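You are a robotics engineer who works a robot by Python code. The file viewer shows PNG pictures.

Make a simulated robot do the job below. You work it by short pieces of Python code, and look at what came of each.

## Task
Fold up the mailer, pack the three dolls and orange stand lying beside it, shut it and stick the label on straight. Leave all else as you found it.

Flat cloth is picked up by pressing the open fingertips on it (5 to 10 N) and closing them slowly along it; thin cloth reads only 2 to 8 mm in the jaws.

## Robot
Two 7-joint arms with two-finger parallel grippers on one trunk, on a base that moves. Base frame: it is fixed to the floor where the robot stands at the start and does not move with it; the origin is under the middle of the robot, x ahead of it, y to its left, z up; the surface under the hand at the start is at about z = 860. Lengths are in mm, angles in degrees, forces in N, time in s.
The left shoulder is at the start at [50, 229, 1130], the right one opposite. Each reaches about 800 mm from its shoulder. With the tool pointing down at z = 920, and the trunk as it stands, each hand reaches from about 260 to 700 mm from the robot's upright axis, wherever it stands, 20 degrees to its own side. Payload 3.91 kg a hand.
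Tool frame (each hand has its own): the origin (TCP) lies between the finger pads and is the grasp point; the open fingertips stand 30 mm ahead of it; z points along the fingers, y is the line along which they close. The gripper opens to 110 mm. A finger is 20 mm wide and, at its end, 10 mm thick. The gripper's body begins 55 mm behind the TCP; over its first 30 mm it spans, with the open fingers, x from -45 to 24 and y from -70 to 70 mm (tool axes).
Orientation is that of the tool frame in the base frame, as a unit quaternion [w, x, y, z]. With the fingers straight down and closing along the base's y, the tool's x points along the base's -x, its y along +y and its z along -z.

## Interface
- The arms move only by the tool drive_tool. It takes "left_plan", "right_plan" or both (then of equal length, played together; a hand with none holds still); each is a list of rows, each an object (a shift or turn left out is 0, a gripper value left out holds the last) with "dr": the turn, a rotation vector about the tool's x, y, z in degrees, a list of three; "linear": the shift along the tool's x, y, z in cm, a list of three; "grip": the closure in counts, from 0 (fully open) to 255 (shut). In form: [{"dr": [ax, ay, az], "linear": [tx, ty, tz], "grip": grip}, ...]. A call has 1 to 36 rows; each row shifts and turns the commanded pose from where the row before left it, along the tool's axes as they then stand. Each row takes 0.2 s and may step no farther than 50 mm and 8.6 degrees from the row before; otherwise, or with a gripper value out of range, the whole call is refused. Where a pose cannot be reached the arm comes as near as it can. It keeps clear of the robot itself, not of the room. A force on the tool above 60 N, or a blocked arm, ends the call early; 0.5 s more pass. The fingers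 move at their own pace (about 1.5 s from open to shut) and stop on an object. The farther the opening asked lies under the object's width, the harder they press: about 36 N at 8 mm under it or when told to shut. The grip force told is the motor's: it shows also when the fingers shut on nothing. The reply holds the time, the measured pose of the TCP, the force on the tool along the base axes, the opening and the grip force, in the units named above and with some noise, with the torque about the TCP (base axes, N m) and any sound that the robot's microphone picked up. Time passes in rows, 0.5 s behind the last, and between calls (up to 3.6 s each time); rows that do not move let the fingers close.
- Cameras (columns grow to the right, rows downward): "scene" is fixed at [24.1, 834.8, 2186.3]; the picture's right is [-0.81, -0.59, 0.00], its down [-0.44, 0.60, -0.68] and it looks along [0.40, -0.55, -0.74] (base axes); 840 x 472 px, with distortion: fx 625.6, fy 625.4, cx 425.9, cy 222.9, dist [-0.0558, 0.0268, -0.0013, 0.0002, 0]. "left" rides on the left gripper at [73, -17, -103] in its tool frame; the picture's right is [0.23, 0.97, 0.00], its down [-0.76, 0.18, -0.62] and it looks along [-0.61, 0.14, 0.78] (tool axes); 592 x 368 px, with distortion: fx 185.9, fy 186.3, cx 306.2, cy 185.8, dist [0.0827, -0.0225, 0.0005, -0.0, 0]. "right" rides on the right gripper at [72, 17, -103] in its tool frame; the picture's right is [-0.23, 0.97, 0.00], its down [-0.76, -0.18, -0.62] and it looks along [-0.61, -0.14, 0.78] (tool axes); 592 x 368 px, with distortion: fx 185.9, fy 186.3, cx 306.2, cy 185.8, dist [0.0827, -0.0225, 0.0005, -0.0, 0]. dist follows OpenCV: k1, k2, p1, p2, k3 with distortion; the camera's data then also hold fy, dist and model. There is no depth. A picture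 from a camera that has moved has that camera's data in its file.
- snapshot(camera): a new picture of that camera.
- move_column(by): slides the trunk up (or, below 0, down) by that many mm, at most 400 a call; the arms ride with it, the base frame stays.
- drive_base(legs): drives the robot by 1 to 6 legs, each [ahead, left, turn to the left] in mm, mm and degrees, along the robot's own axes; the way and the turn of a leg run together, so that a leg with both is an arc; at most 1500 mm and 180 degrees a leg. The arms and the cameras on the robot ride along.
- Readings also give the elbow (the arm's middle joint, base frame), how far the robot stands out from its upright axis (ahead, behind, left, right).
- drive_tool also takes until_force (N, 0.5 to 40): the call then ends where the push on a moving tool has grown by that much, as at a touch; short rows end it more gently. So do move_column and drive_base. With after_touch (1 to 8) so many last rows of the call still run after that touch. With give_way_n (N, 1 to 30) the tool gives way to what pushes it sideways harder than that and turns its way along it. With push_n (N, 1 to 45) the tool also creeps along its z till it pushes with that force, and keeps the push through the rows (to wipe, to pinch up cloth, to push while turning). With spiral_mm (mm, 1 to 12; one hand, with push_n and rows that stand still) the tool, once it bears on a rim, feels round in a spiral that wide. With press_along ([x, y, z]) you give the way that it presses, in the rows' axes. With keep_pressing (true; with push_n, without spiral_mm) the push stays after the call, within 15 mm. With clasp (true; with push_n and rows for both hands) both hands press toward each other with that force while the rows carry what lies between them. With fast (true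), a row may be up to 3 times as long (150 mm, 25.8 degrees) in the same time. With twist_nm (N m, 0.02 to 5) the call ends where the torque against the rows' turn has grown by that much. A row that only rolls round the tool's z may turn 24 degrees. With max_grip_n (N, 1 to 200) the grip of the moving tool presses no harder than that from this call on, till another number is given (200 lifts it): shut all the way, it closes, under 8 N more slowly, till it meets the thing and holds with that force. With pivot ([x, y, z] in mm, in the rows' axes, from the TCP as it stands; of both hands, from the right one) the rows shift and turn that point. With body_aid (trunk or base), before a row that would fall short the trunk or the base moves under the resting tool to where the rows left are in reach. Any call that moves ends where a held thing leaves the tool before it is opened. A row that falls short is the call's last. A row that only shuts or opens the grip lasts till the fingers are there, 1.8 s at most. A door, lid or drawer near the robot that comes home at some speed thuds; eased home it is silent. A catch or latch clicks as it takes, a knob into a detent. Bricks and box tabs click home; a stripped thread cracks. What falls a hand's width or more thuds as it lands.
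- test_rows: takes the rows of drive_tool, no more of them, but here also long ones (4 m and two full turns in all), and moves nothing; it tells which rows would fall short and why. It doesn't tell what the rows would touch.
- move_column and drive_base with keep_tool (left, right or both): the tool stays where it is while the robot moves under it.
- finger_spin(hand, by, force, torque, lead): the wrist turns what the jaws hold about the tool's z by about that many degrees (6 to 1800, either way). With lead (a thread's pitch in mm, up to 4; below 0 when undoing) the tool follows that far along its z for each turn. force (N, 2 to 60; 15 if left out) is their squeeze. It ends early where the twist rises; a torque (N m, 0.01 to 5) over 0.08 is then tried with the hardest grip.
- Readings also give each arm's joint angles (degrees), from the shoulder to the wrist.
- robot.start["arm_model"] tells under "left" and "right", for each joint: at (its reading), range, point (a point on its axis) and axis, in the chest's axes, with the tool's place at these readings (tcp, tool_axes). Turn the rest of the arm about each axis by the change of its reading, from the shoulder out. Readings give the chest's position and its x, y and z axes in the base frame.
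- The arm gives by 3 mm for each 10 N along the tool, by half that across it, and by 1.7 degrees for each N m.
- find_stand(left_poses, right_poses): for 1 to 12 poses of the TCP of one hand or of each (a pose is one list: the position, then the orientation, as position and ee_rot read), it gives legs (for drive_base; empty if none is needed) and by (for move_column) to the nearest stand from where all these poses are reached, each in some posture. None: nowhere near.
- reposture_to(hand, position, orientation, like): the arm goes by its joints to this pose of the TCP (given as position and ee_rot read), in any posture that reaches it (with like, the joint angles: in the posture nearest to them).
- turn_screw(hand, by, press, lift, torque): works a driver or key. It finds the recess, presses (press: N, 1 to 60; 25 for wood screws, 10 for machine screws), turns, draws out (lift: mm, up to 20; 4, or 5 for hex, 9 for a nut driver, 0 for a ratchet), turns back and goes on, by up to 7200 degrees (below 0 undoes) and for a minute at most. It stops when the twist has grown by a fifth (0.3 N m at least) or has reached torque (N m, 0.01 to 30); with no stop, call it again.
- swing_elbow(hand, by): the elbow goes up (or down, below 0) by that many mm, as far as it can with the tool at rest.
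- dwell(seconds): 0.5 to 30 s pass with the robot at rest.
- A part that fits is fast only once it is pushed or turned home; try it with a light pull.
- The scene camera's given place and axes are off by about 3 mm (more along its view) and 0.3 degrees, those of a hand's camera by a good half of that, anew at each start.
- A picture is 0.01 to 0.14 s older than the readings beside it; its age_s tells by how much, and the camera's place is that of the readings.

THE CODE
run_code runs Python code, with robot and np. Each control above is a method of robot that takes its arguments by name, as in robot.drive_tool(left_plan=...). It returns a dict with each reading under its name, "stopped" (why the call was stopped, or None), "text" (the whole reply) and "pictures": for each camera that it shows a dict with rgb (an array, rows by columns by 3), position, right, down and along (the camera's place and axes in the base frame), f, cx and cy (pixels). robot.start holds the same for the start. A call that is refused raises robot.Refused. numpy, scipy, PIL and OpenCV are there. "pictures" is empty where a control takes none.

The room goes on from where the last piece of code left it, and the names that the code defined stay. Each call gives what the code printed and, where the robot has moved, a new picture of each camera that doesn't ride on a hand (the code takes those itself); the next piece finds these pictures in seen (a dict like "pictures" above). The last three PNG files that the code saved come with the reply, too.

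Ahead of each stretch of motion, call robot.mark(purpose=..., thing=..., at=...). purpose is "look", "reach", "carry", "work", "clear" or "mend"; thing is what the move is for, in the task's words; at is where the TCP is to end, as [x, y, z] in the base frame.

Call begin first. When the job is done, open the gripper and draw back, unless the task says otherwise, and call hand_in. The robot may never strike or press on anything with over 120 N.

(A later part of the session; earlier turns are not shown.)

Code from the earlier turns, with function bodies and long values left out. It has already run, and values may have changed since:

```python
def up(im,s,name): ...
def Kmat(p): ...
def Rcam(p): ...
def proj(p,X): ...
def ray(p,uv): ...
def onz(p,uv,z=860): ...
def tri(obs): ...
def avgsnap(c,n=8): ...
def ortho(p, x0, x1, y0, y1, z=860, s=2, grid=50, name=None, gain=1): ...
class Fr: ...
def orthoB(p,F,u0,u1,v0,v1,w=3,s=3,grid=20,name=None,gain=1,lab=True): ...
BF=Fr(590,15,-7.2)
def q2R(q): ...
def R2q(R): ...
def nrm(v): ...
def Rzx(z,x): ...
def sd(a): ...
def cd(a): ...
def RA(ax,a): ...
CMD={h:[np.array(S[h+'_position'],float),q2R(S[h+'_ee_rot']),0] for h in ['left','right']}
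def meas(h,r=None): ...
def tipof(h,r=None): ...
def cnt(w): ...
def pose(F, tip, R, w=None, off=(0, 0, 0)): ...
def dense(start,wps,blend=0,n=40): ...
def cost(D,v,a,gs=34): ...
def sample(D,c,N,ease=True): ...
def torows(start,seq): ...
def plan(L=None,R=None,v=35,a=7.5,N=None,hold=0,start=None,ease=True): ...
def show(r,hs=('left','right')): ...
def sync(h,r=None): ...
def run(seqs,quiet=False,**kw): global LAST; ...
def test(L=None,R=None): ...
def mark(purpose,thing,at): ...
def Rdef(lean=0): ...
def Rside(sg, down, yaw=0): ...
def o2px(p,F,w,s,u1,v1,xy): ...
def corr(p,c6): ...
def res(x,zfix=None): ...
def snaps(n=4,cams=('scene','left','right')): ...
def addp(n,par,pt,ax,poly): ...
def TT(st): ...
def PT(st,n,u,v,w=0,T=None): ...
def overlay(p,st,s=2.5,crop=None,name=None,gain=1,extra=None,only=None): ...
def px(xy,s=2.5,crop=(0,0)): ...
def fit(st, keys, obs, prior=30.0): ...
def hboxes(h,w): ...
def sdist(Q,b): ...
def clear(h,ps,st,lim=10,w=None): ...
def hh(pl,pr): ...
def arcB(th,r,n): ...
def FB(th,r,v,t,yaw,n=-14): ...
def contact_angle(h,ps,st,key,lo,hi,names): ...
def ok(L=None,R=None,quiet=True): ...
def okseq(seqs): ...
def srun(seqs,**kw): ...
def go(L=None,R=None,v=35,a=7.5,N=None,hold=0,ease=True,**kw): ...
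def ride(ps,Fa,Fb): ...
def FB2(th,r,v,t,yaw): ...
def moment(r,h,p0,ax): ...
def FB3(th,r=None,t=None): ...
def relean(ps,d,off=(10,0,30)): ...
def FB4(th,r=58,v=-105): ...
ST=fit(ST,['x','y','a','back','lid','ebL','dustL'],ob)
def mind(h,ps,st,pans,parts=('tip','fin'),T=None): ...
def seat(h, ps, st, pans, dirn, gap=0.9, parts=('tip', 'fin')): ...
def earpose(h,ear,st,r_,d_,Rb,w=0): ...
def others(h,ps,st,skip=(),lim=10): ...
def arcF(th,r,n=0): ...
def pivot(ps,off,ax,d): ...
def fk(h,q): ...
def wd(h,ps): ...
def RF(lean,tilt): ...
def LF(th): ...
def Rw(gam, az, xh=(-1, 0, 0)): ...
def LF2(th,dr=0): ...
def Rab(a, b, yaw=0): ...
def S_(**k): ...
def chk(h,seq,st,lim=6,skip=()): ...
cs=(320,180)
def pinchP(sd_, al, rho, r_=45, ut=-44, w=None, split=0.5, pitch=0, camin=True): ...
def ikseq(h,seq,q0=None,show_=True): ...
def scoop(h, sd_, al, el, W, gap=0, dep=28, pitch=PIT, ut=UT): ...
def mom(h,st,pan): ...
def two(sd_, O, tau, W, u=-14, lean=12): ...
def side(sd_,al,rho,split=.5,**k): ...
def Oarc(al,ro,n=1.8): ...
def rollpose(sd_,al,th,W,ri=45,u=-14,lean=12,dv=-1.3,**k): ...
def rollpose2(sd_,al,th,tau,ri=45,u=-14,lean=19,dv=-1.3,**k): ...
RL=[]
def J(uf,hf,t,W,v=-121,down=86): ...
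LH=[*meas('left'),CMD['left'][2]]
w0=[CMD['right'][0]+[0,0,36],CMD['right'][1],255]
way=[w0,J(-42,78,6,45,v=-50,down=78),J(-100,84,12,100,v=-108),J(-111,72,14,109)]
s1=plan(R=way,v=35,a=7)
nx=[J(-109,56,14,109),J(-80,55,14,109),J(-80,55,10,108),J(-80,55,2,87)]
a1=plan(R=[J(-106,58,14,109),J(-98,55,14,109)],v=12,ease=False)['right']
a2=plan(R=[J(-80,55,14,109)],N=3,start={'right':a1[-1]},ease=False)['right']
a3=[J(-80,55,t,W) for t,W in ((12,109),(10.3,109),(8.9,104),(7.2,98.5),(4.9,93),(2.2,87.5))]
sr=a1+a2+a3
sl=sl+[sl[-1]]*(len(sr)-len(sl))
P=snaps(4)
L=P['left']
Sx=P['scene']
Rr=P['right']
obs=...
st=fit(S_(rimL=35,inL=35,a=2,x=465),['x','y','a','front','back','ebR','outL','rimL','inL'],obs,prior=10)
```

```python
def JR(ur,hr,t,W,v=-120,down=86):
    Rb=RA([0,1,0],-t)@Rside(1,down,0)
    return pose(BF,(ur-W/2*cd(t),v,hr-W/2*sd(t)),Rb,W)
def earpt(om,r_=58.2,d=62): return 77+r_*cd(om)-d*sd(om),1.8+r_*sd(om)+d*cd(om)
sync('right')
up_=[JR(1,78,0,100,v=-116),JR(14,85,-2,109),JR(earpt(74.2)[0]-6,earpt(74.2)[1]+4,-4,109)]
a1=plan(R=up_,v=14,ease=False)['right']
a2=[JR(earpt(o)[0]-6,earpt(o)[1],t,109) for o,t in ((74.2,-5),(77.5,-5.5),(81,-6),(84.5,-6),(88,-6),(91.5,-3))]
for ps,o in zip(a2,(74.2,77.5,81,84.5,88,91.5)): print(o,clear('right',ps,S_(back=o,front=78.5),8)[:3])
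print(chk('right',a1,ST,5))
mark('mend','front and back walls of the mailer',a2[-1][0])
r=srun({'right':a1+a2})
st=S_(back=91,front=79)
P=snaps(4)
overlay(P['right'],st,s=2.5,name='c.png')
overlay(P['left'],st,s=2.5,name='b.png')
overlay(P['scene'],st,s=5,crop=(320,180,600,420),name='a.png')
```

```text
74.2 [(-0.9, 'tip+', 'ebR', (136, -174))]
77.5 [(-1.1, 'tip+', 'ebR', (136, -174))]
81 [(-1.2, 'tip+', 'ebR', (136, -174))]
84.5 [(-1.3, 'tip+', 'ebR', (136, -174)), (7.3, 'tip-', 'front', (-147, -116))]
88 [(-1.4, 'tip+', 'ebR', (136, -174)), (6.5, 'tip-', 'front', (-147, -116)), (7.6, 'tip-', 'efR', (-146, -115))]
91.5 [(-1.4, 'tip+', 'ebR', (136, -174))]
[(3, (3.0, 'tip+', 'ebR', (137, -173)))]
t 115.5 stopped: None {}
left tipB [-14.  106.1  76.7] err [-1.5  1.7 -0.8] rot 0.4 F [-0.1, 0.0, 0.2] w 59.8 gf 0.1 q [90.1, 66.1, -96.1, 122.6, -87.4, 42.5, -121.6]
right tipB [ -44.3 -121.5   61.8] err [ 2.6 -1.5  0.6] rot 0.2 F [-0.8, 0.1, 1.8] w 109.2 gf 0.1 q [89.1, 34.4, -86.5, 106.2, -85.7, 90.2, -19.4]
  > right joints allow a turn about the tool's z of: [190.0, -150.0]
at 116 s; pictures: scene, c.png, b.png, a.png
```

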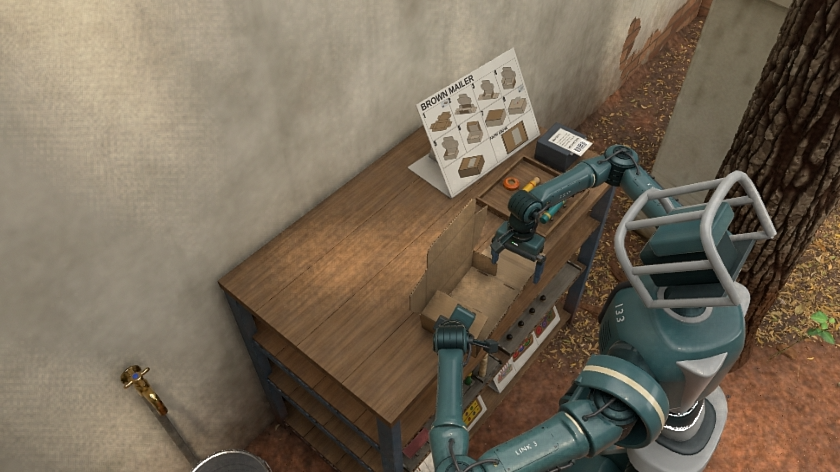

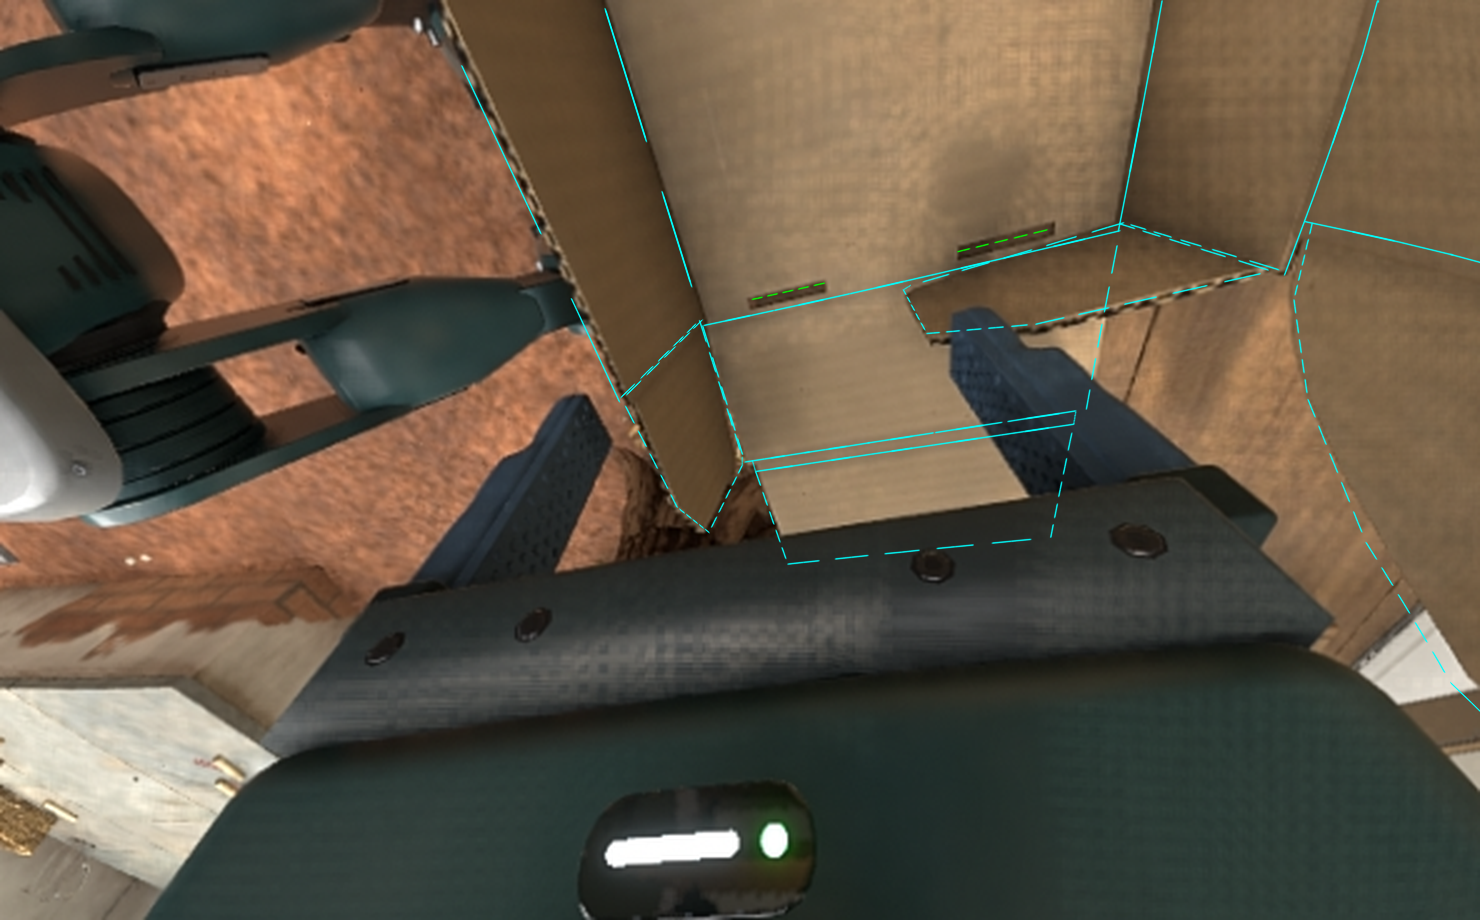

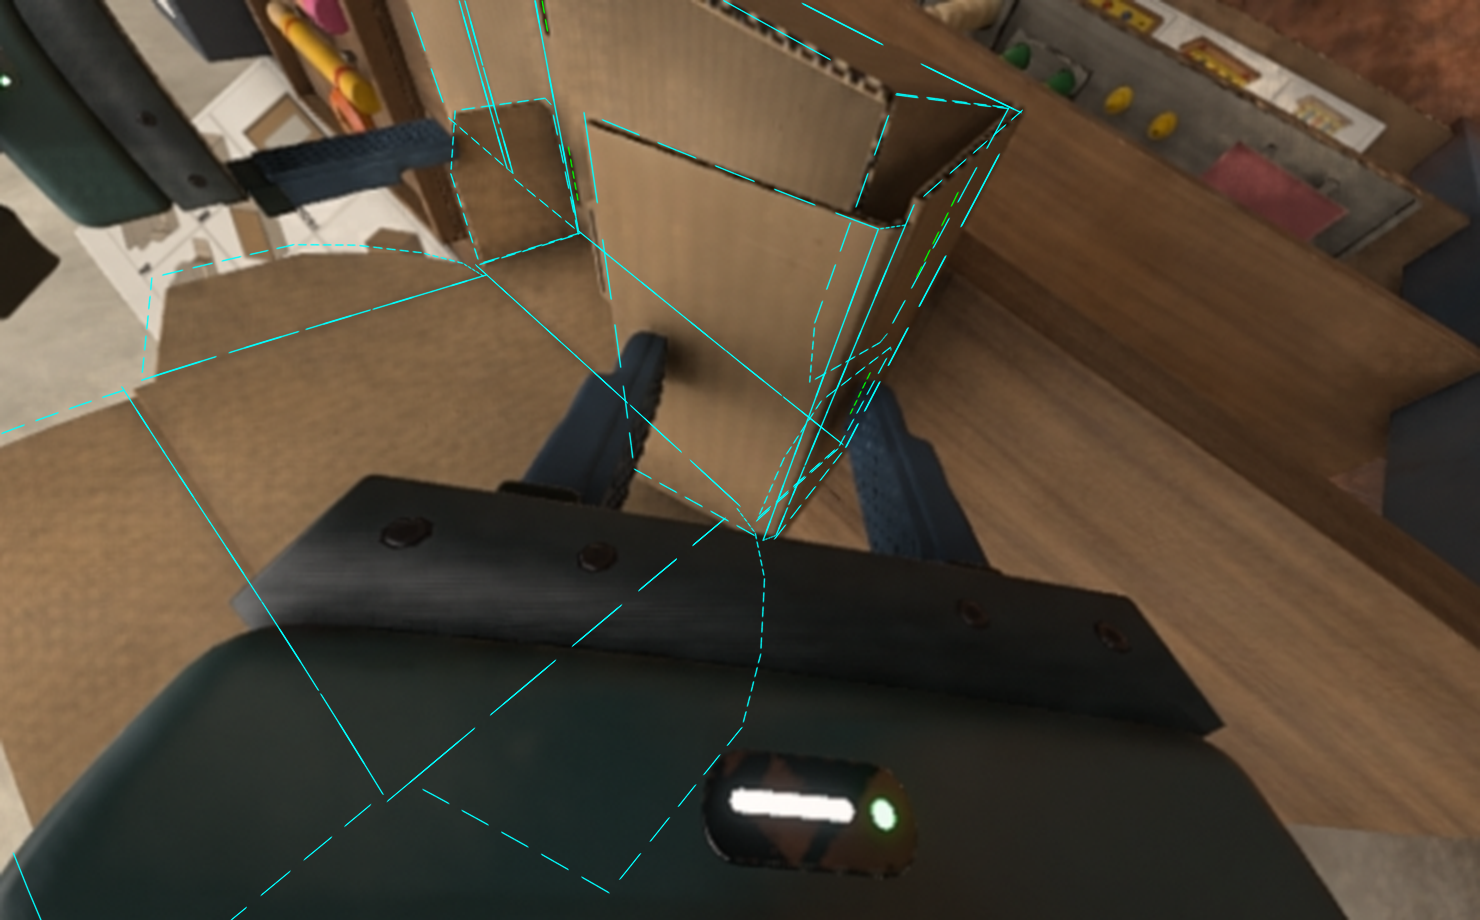

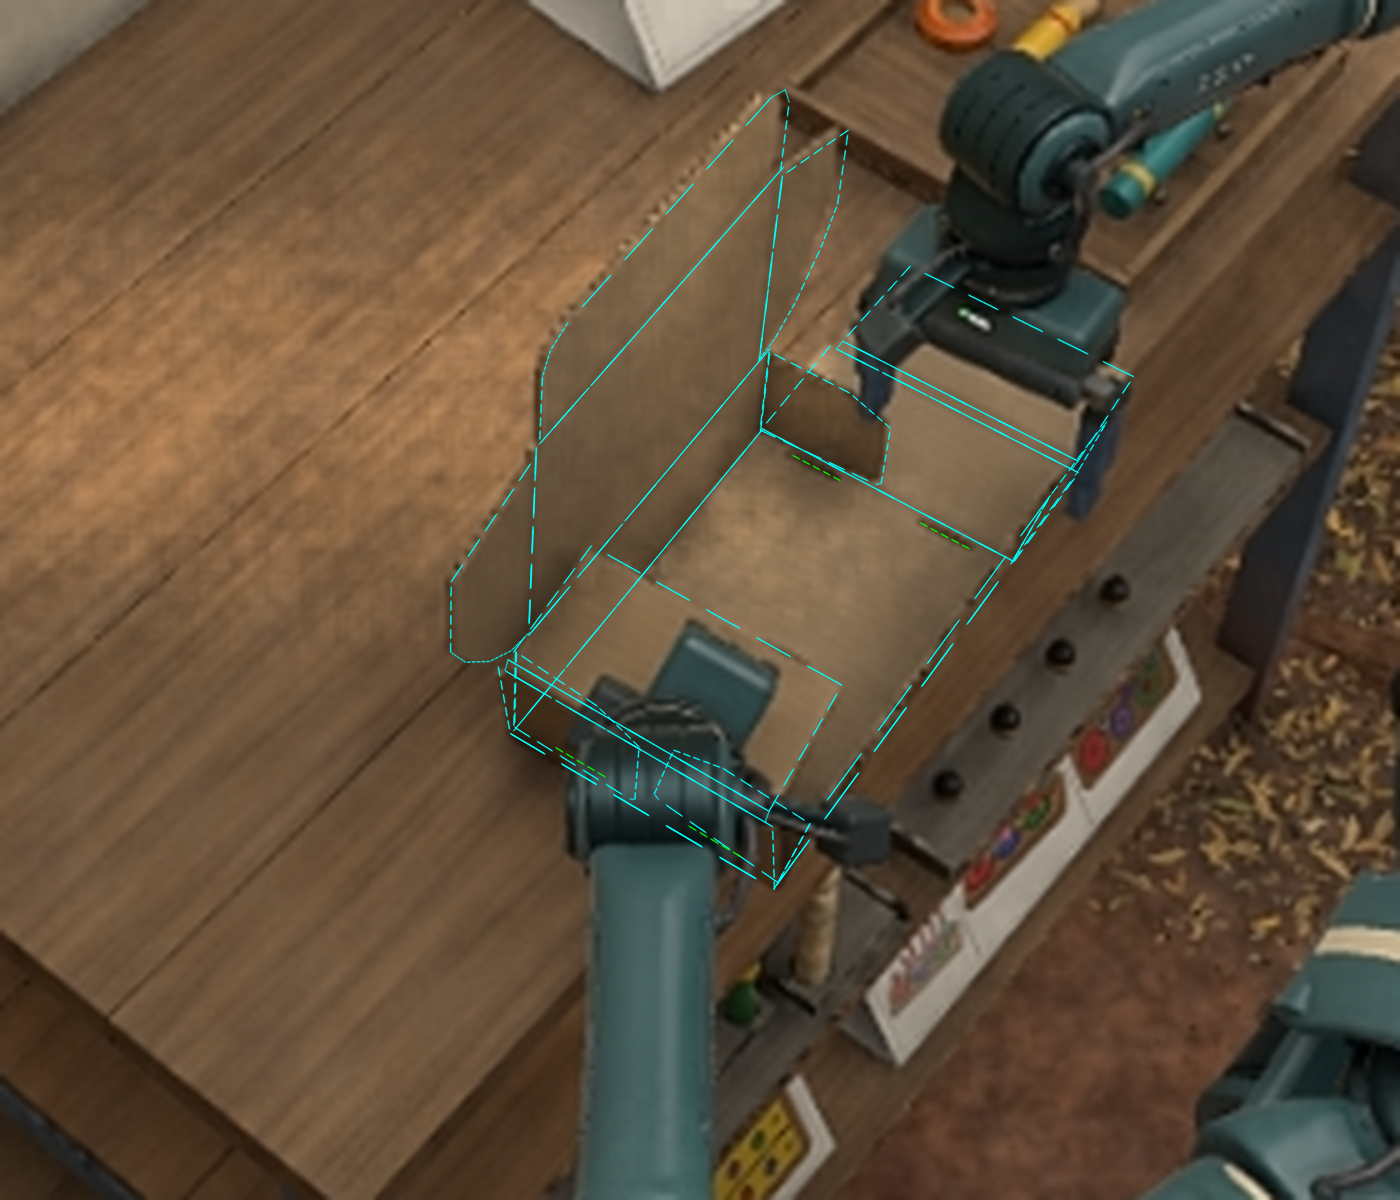

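```python
u0,h0=earpt(91.5); u0-=6
sq=[JR(u0-.5,h0-4,-1.5,109),JR(u0-1,h0-9,0,109),JR(u0-1,h0-9,0,109)]+[JR(u0-1,h0-9,0,W) for W in (104,99,94,89.5)]
mark('mend','front and back walls of the mailer',sq[-1][0])
r=srun({'right':sq})
st=S_(back=91.5,front=89)
P=snaps(4)
overlay(P['right'],st,s=2.5,name='c.png')
overlay(P['left'],st,s=2.5,name='b.png')
overlay(P['scene'],st,s=5,crop=(320,180,600,420),name='a.png')
```

```text
t 117.2 stopped: None {}
left tipB [-14.5 105.9  77.4] err [-2.1  1.5 -0.1] rot 0.4 F [0.1, 0.2, 0.2] w 59.8 gf 0.5 q [90.1, 66.1, -96.1, 122.6, -87.5, 42.5, -121.5]
right tipB [ -38.3 -120.    55.1] err [-0.6  0.1  5.7] rot 1.0 F [-4.1, -1.8, 9.8] w 88.7 gf 0.0 q [88.5, 34.7, -87.3, 107.5, -90.1, 88.0, -18.8]
  > right joints allow a turn about the tool's z of: [190.0, -150.0]
at 117 s; pictures: scene, c.png, b.png, a.png
```

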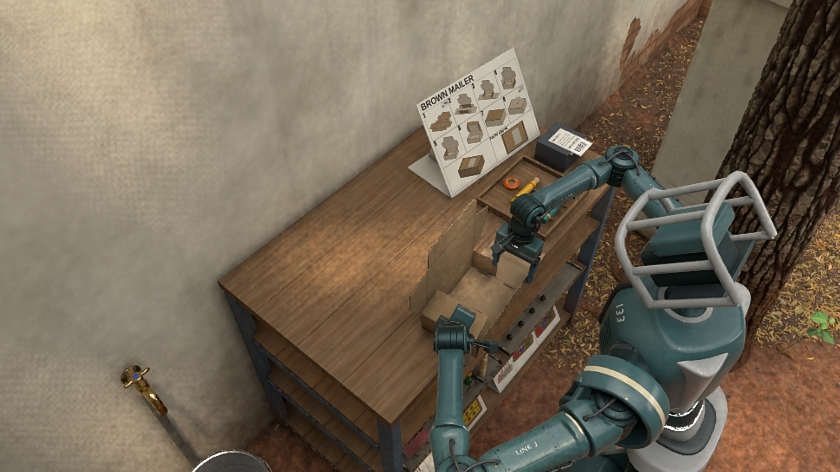

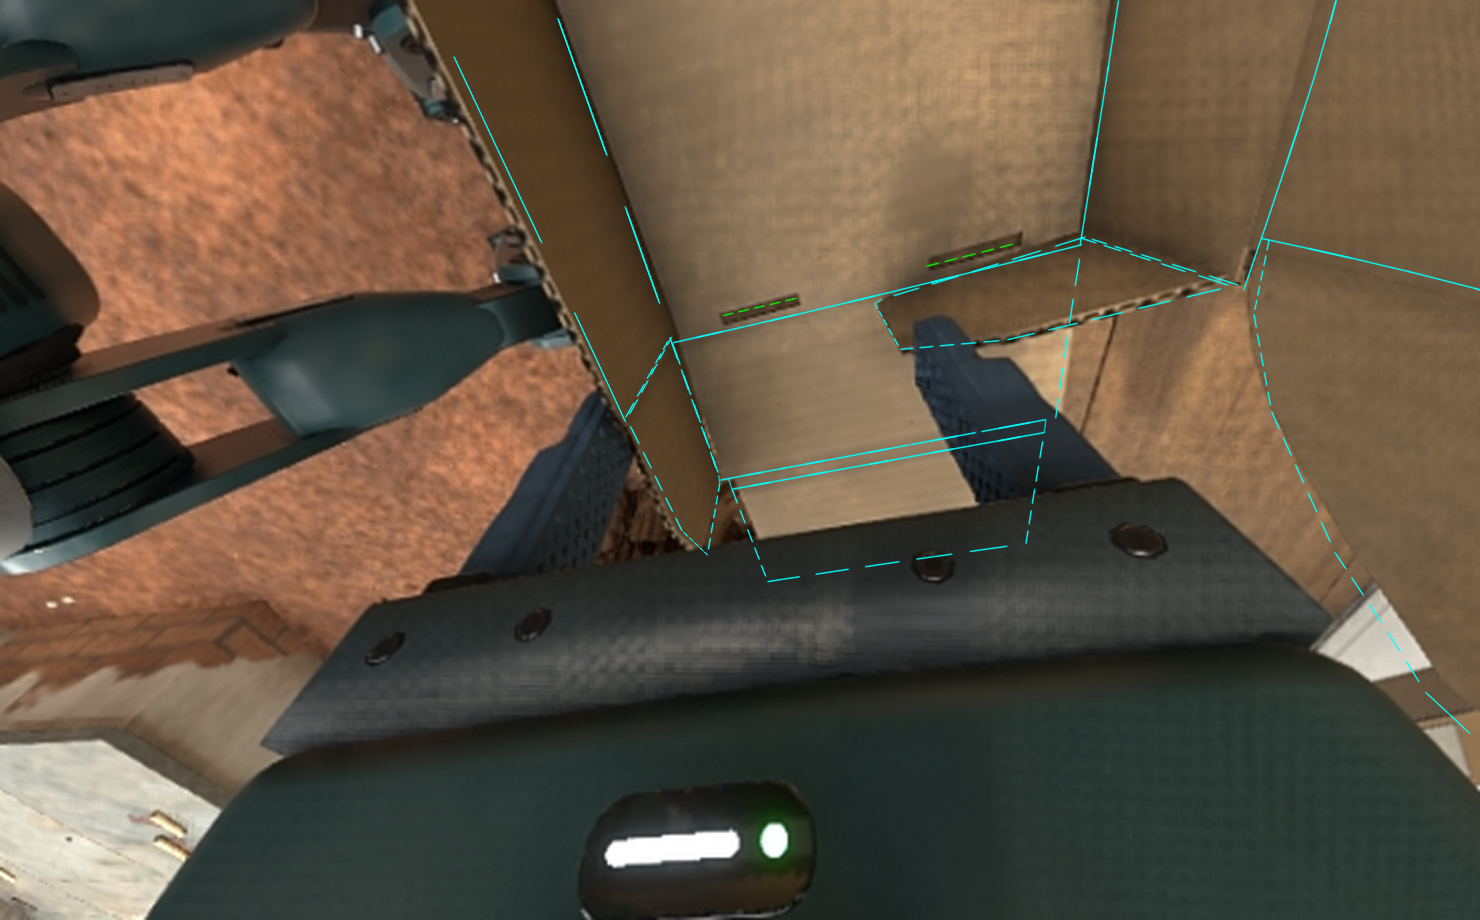

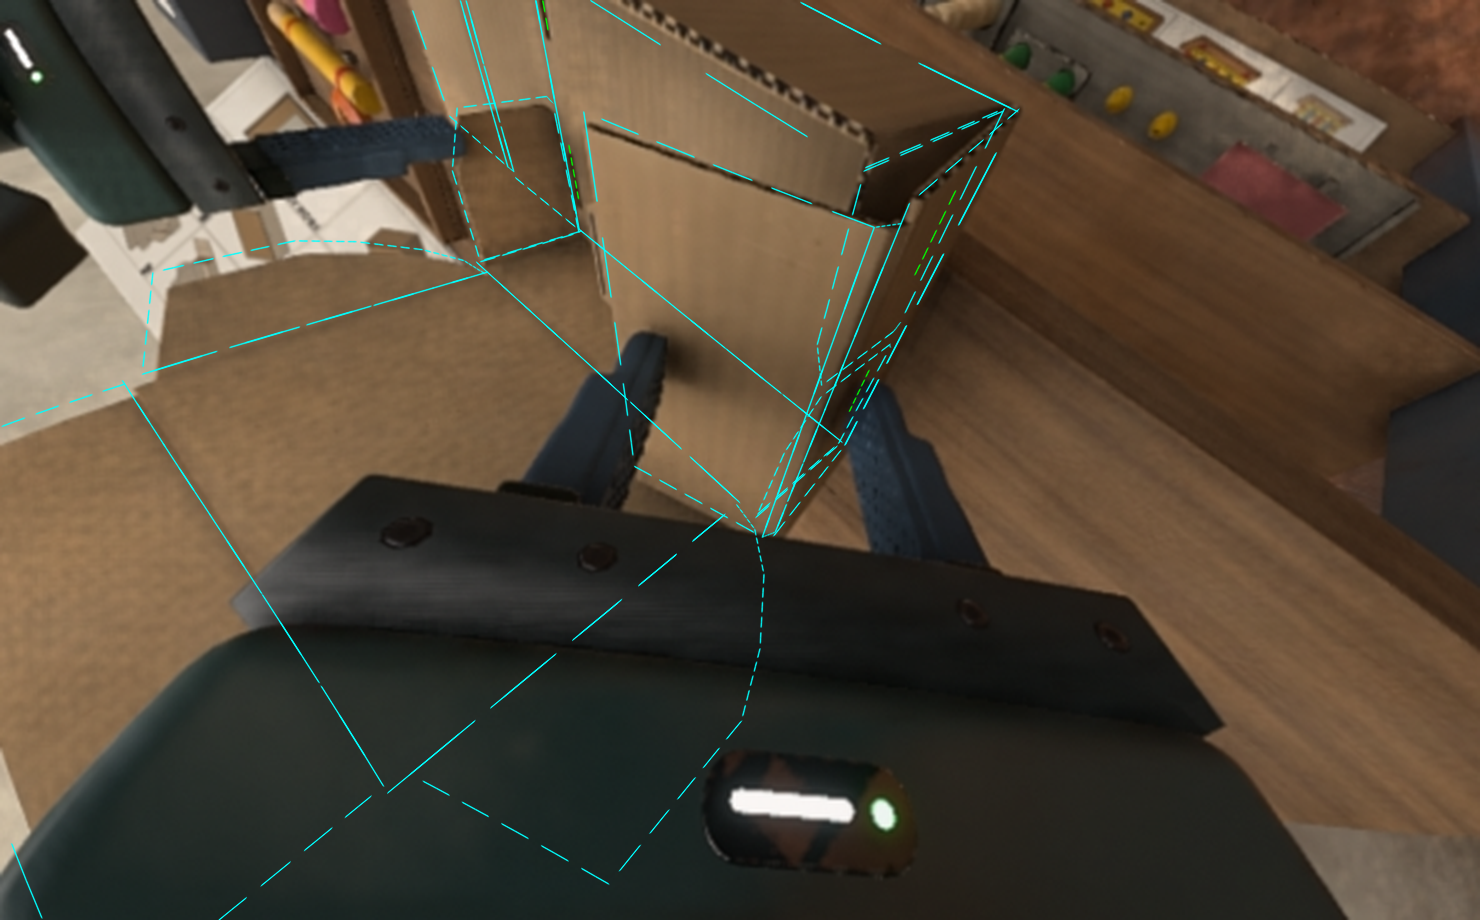

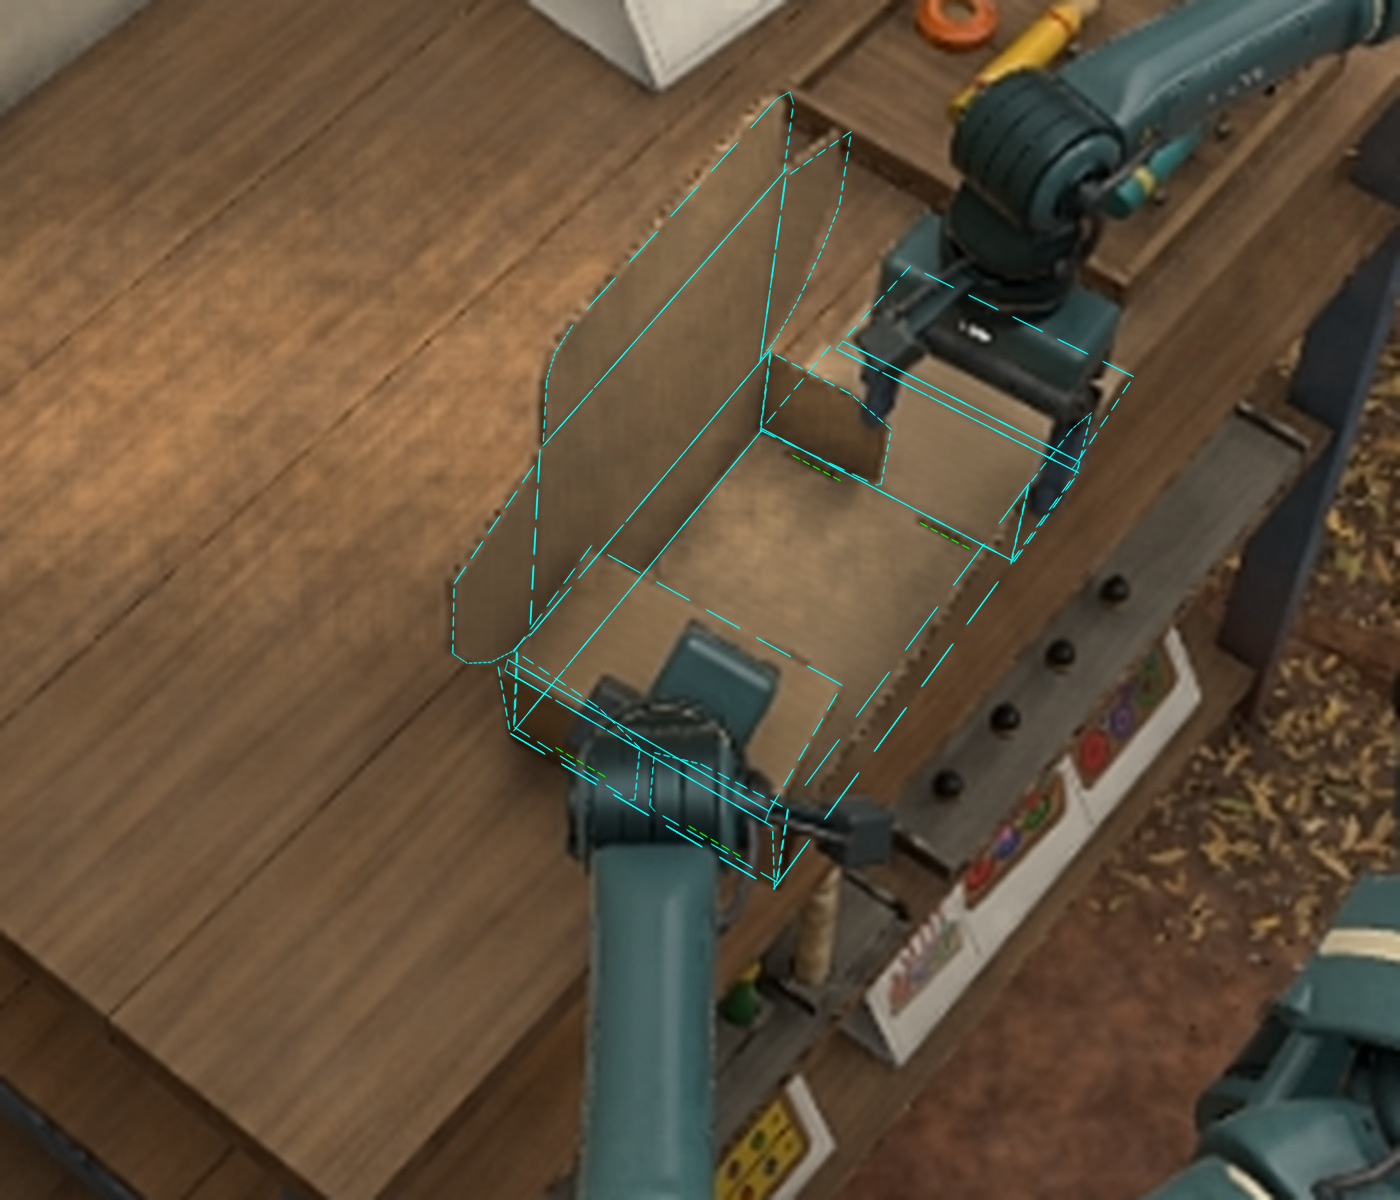

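```python
ST.update(back=90.5,front=86,efL=89,ebL=89)
RL=[]
for al,th,ri,ln in ((85.5,162,45,20),(89,170,45,19),(89,181,45,19)):
    ps,st,inf=rollpose('L',al,th,60,ri,lean=ln); RL.append((ps,st))
for th,tau in ((193,24),(205,17),(216,11),(226,7),(236,4),(245,2),(253,1),(261,1),(268,1)):
    ps,st,inf=rollpose2('L',89,th,tau); RL.append((ps,st))
RH=[*meas('right'),CMD['right'][2]]
print([hh(p,RH)[0][0] for p,s in RL])
seq=[p for p,s in RL[:7]]
print([(np.linalg.norm(r_['dr']).round(1),(np.linalg.norm(r_['linear'])*10).round(1),r_['grip']) for r_ in torows(CMD['left'],seq)])
mark('work','left side wall of the mailer',RL[-1][0][0])
r=srun({'left':seq},until_force=12)
st=RL[6][1]
P=snaps(4,('left','scene'))
overlay(P['left'],st,s=4,crop=(120,0,490,240),name='b.png')
up(P['left']['rgb'][0:240,120:490],4,'c.png')
overlay(P['scene'],st,s=5,crop=(320,180,600,420),name='a.png')
```

```text
[126.4, 113.3, 109.5, 98.9, 91.5, 84.2, 79.1, 75.5, 74.2, 75.3, 78.6, 81.5]
[(np.float64(3.6), np.float64(6.2), 116), (np.float64(5.3), np.float64(7.4), 116), (np.float64(2.4), np.float64(7.5), 116), (np.float64(7.5), np.float64(5.0), 126), (np.float64(7.0), np.float64(5.0), 137), (np.float64(6.0), np.float64(4.5), 149), (np.float64(4.0), np.float64(4.5), 161)]
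t 119.5 stopped: None {}
left tipB [-15.6  99.8  42.5] err [-1.5  0.3  0.5] rot 0.3 F [0.1, -0.4, 0.7] w 40.5 gf 0.3 q [98.3, 45.0, -104.0, 122.1, -107.4, 70.0, -96.6]
right tipB [ -36.3 -120.    54.3] err [ 1.3 -0.1  4.9] rot 1.2 F [-0.5, -0.6, 9.5] w 88.8 gf 0.0 q [88.5, 34.7, -87.8, 107.5, -90.5, 87.5, -18.9]
  > left joints allow a turn about the tool's z of: [80.0, -290.0]
at 120 s; pictures: scene, b.png, c.png, a.png
```

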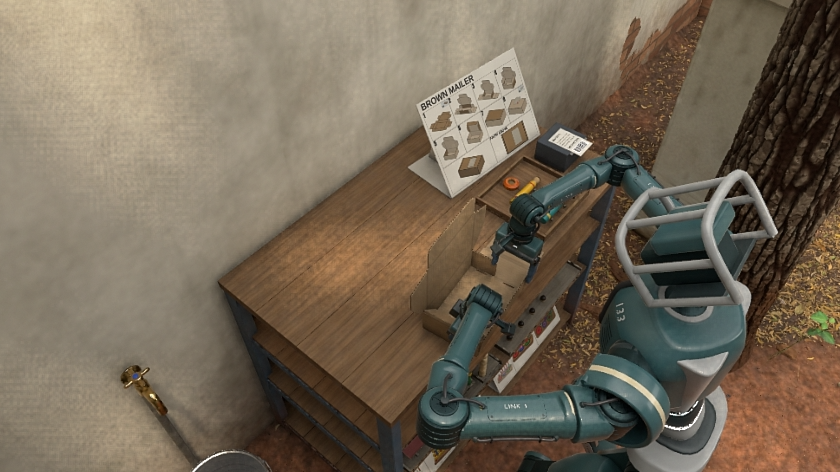

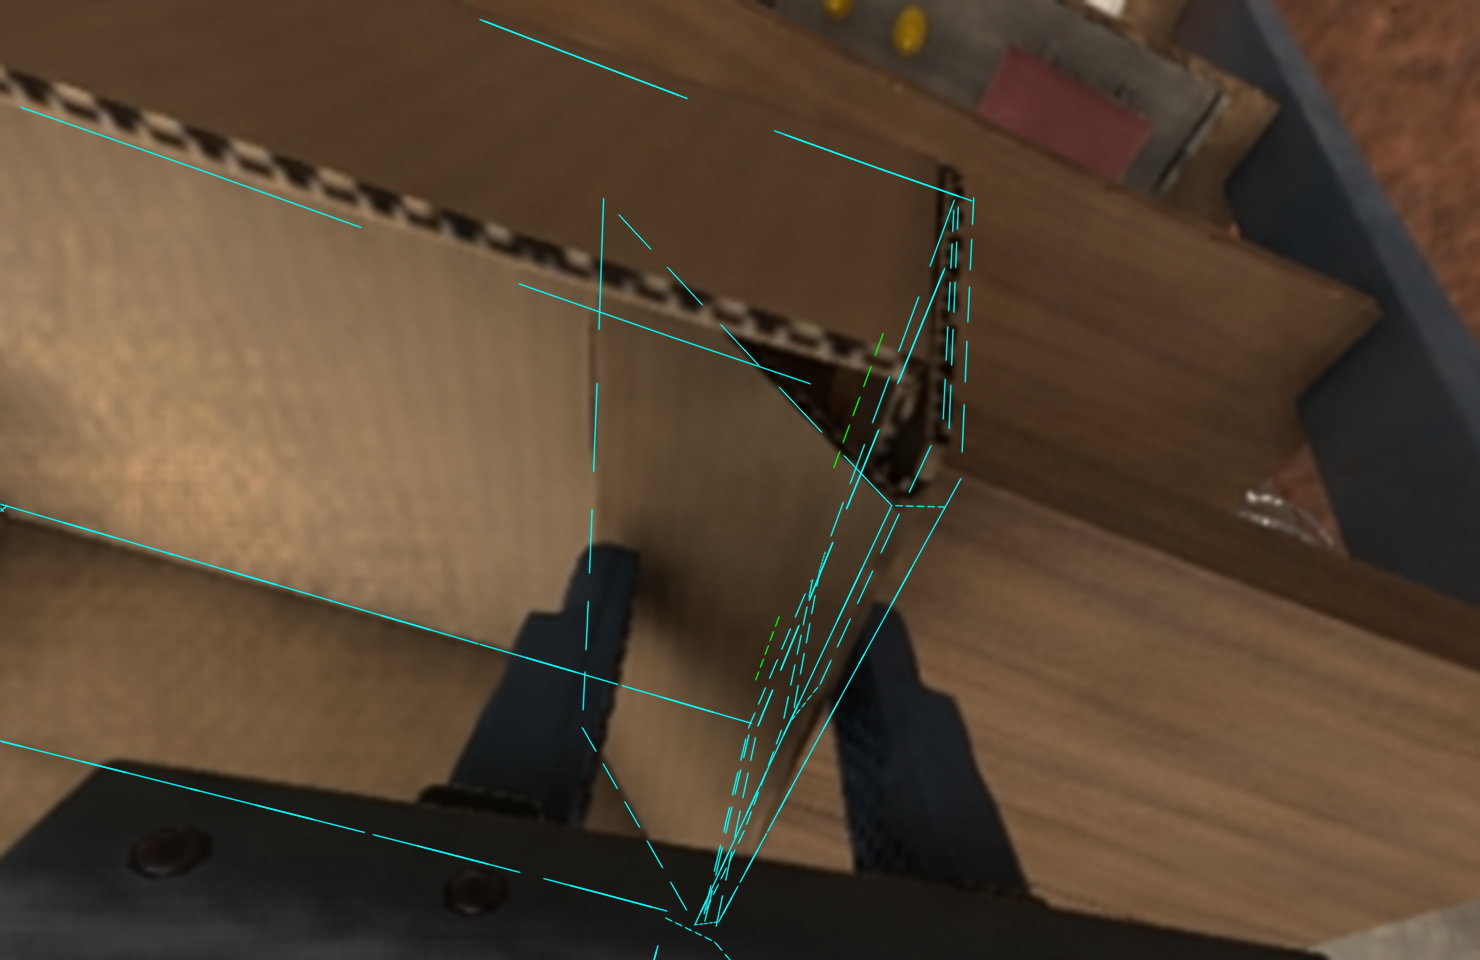

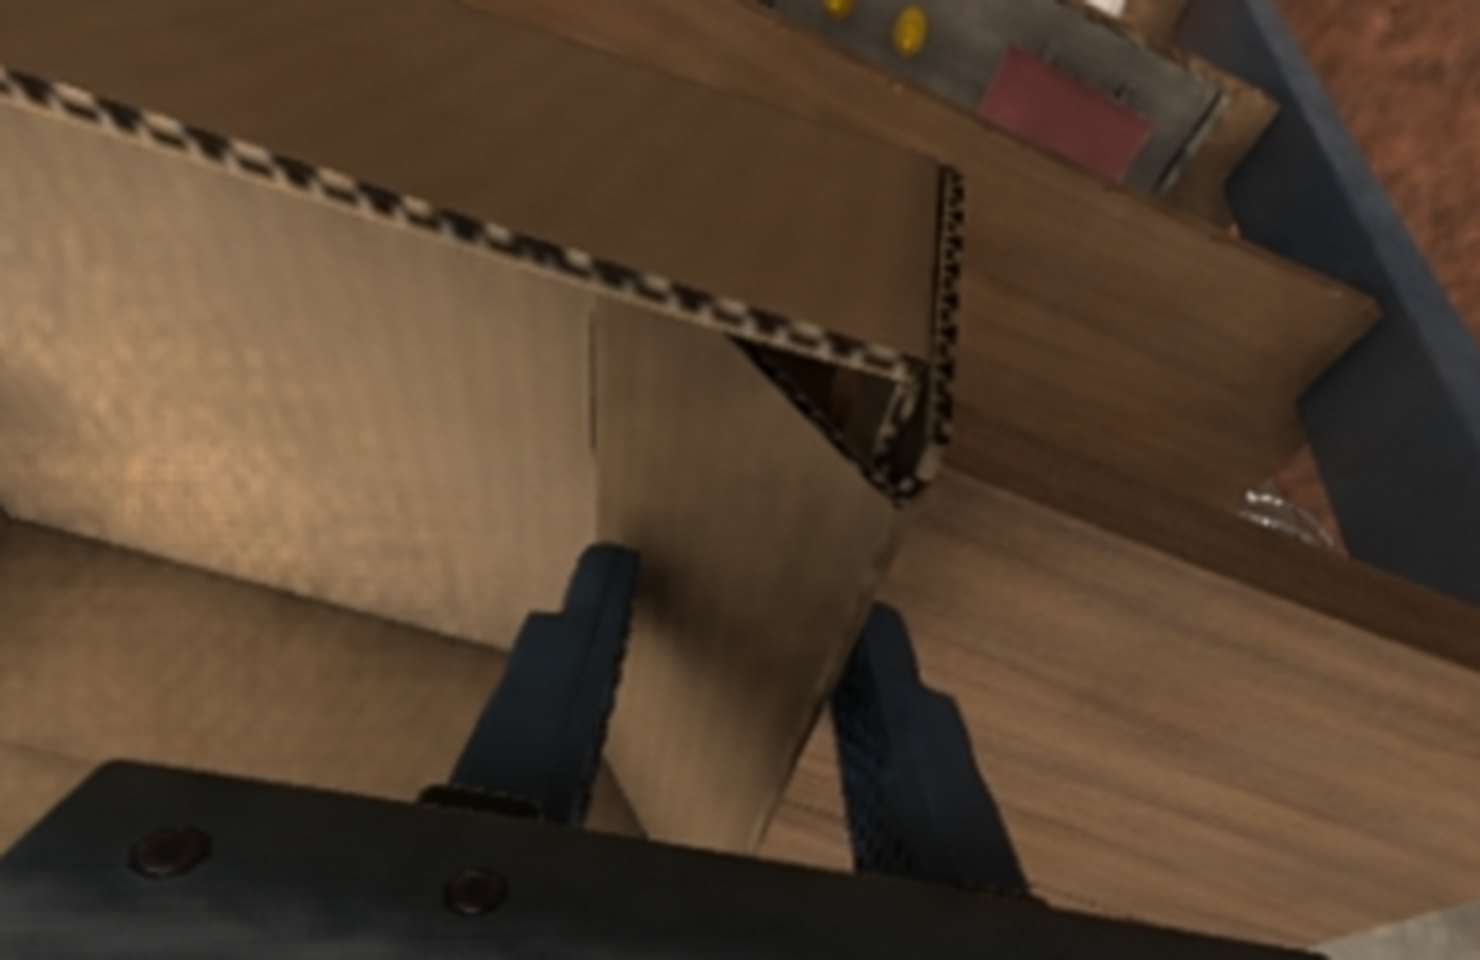

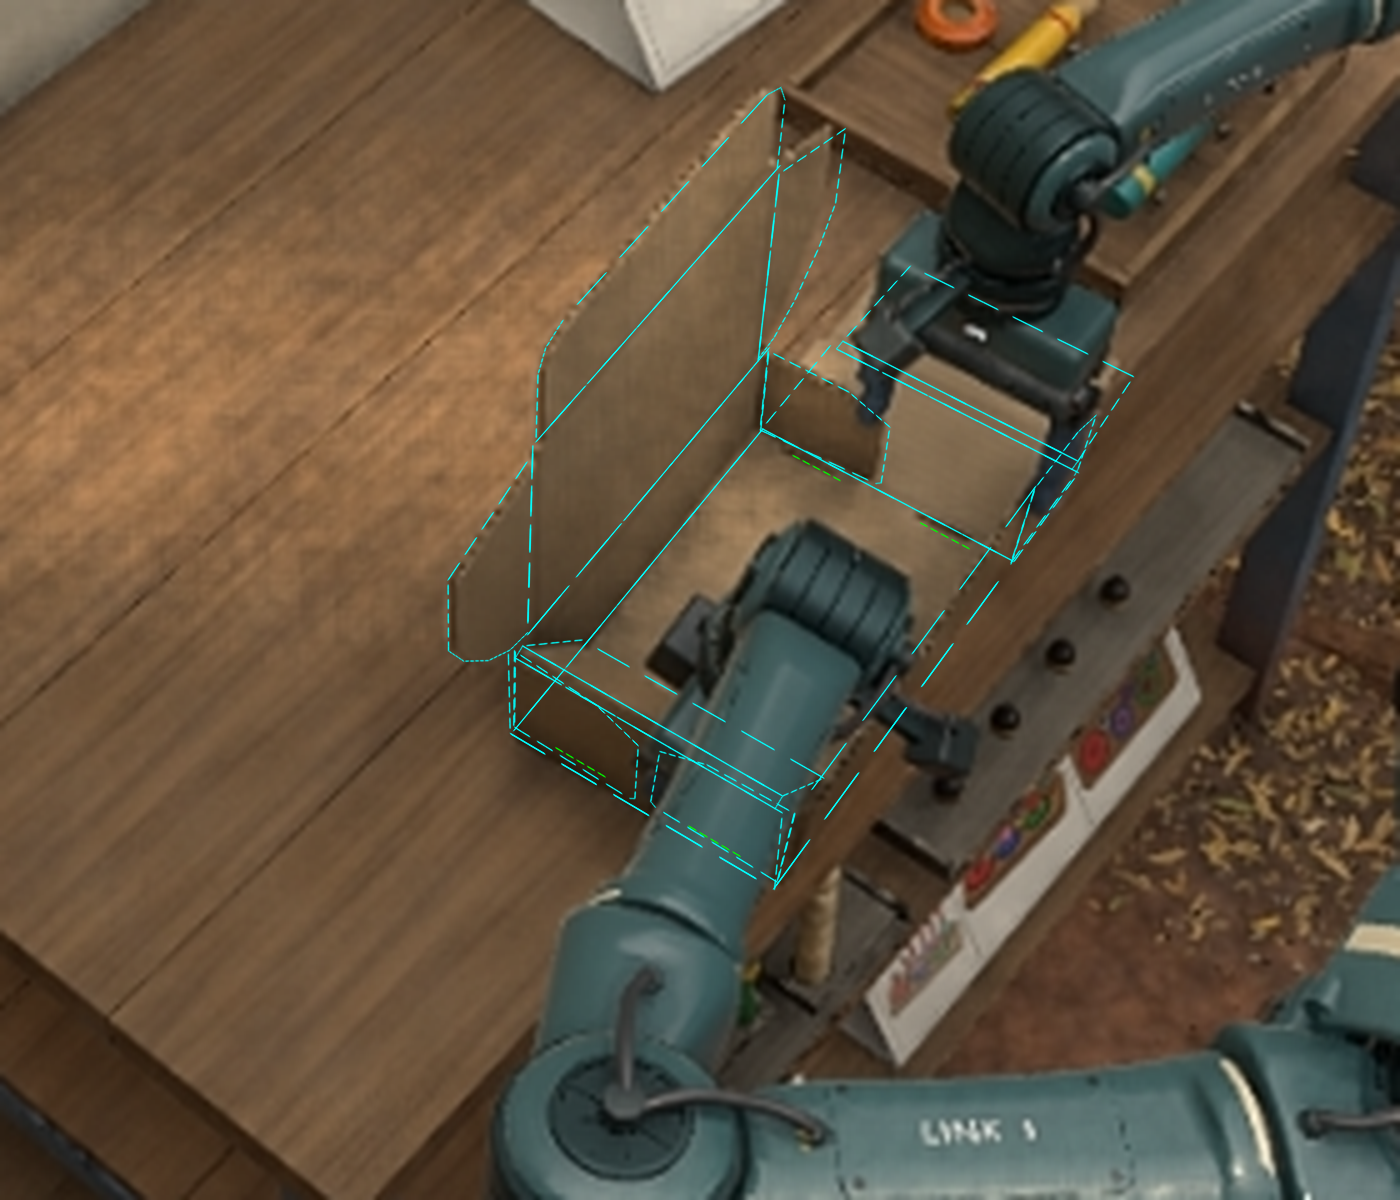

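```python
P['right']=snaps(4,('right',))['right']
overlay(P['right'],ST,s=4,crop=(220,40,590,280),name='a.png')
overlay(P['left'],RL[6][1],s=2.5,name='b.png')
```

```text
at 120 s; pictures: a.png, b.png
```

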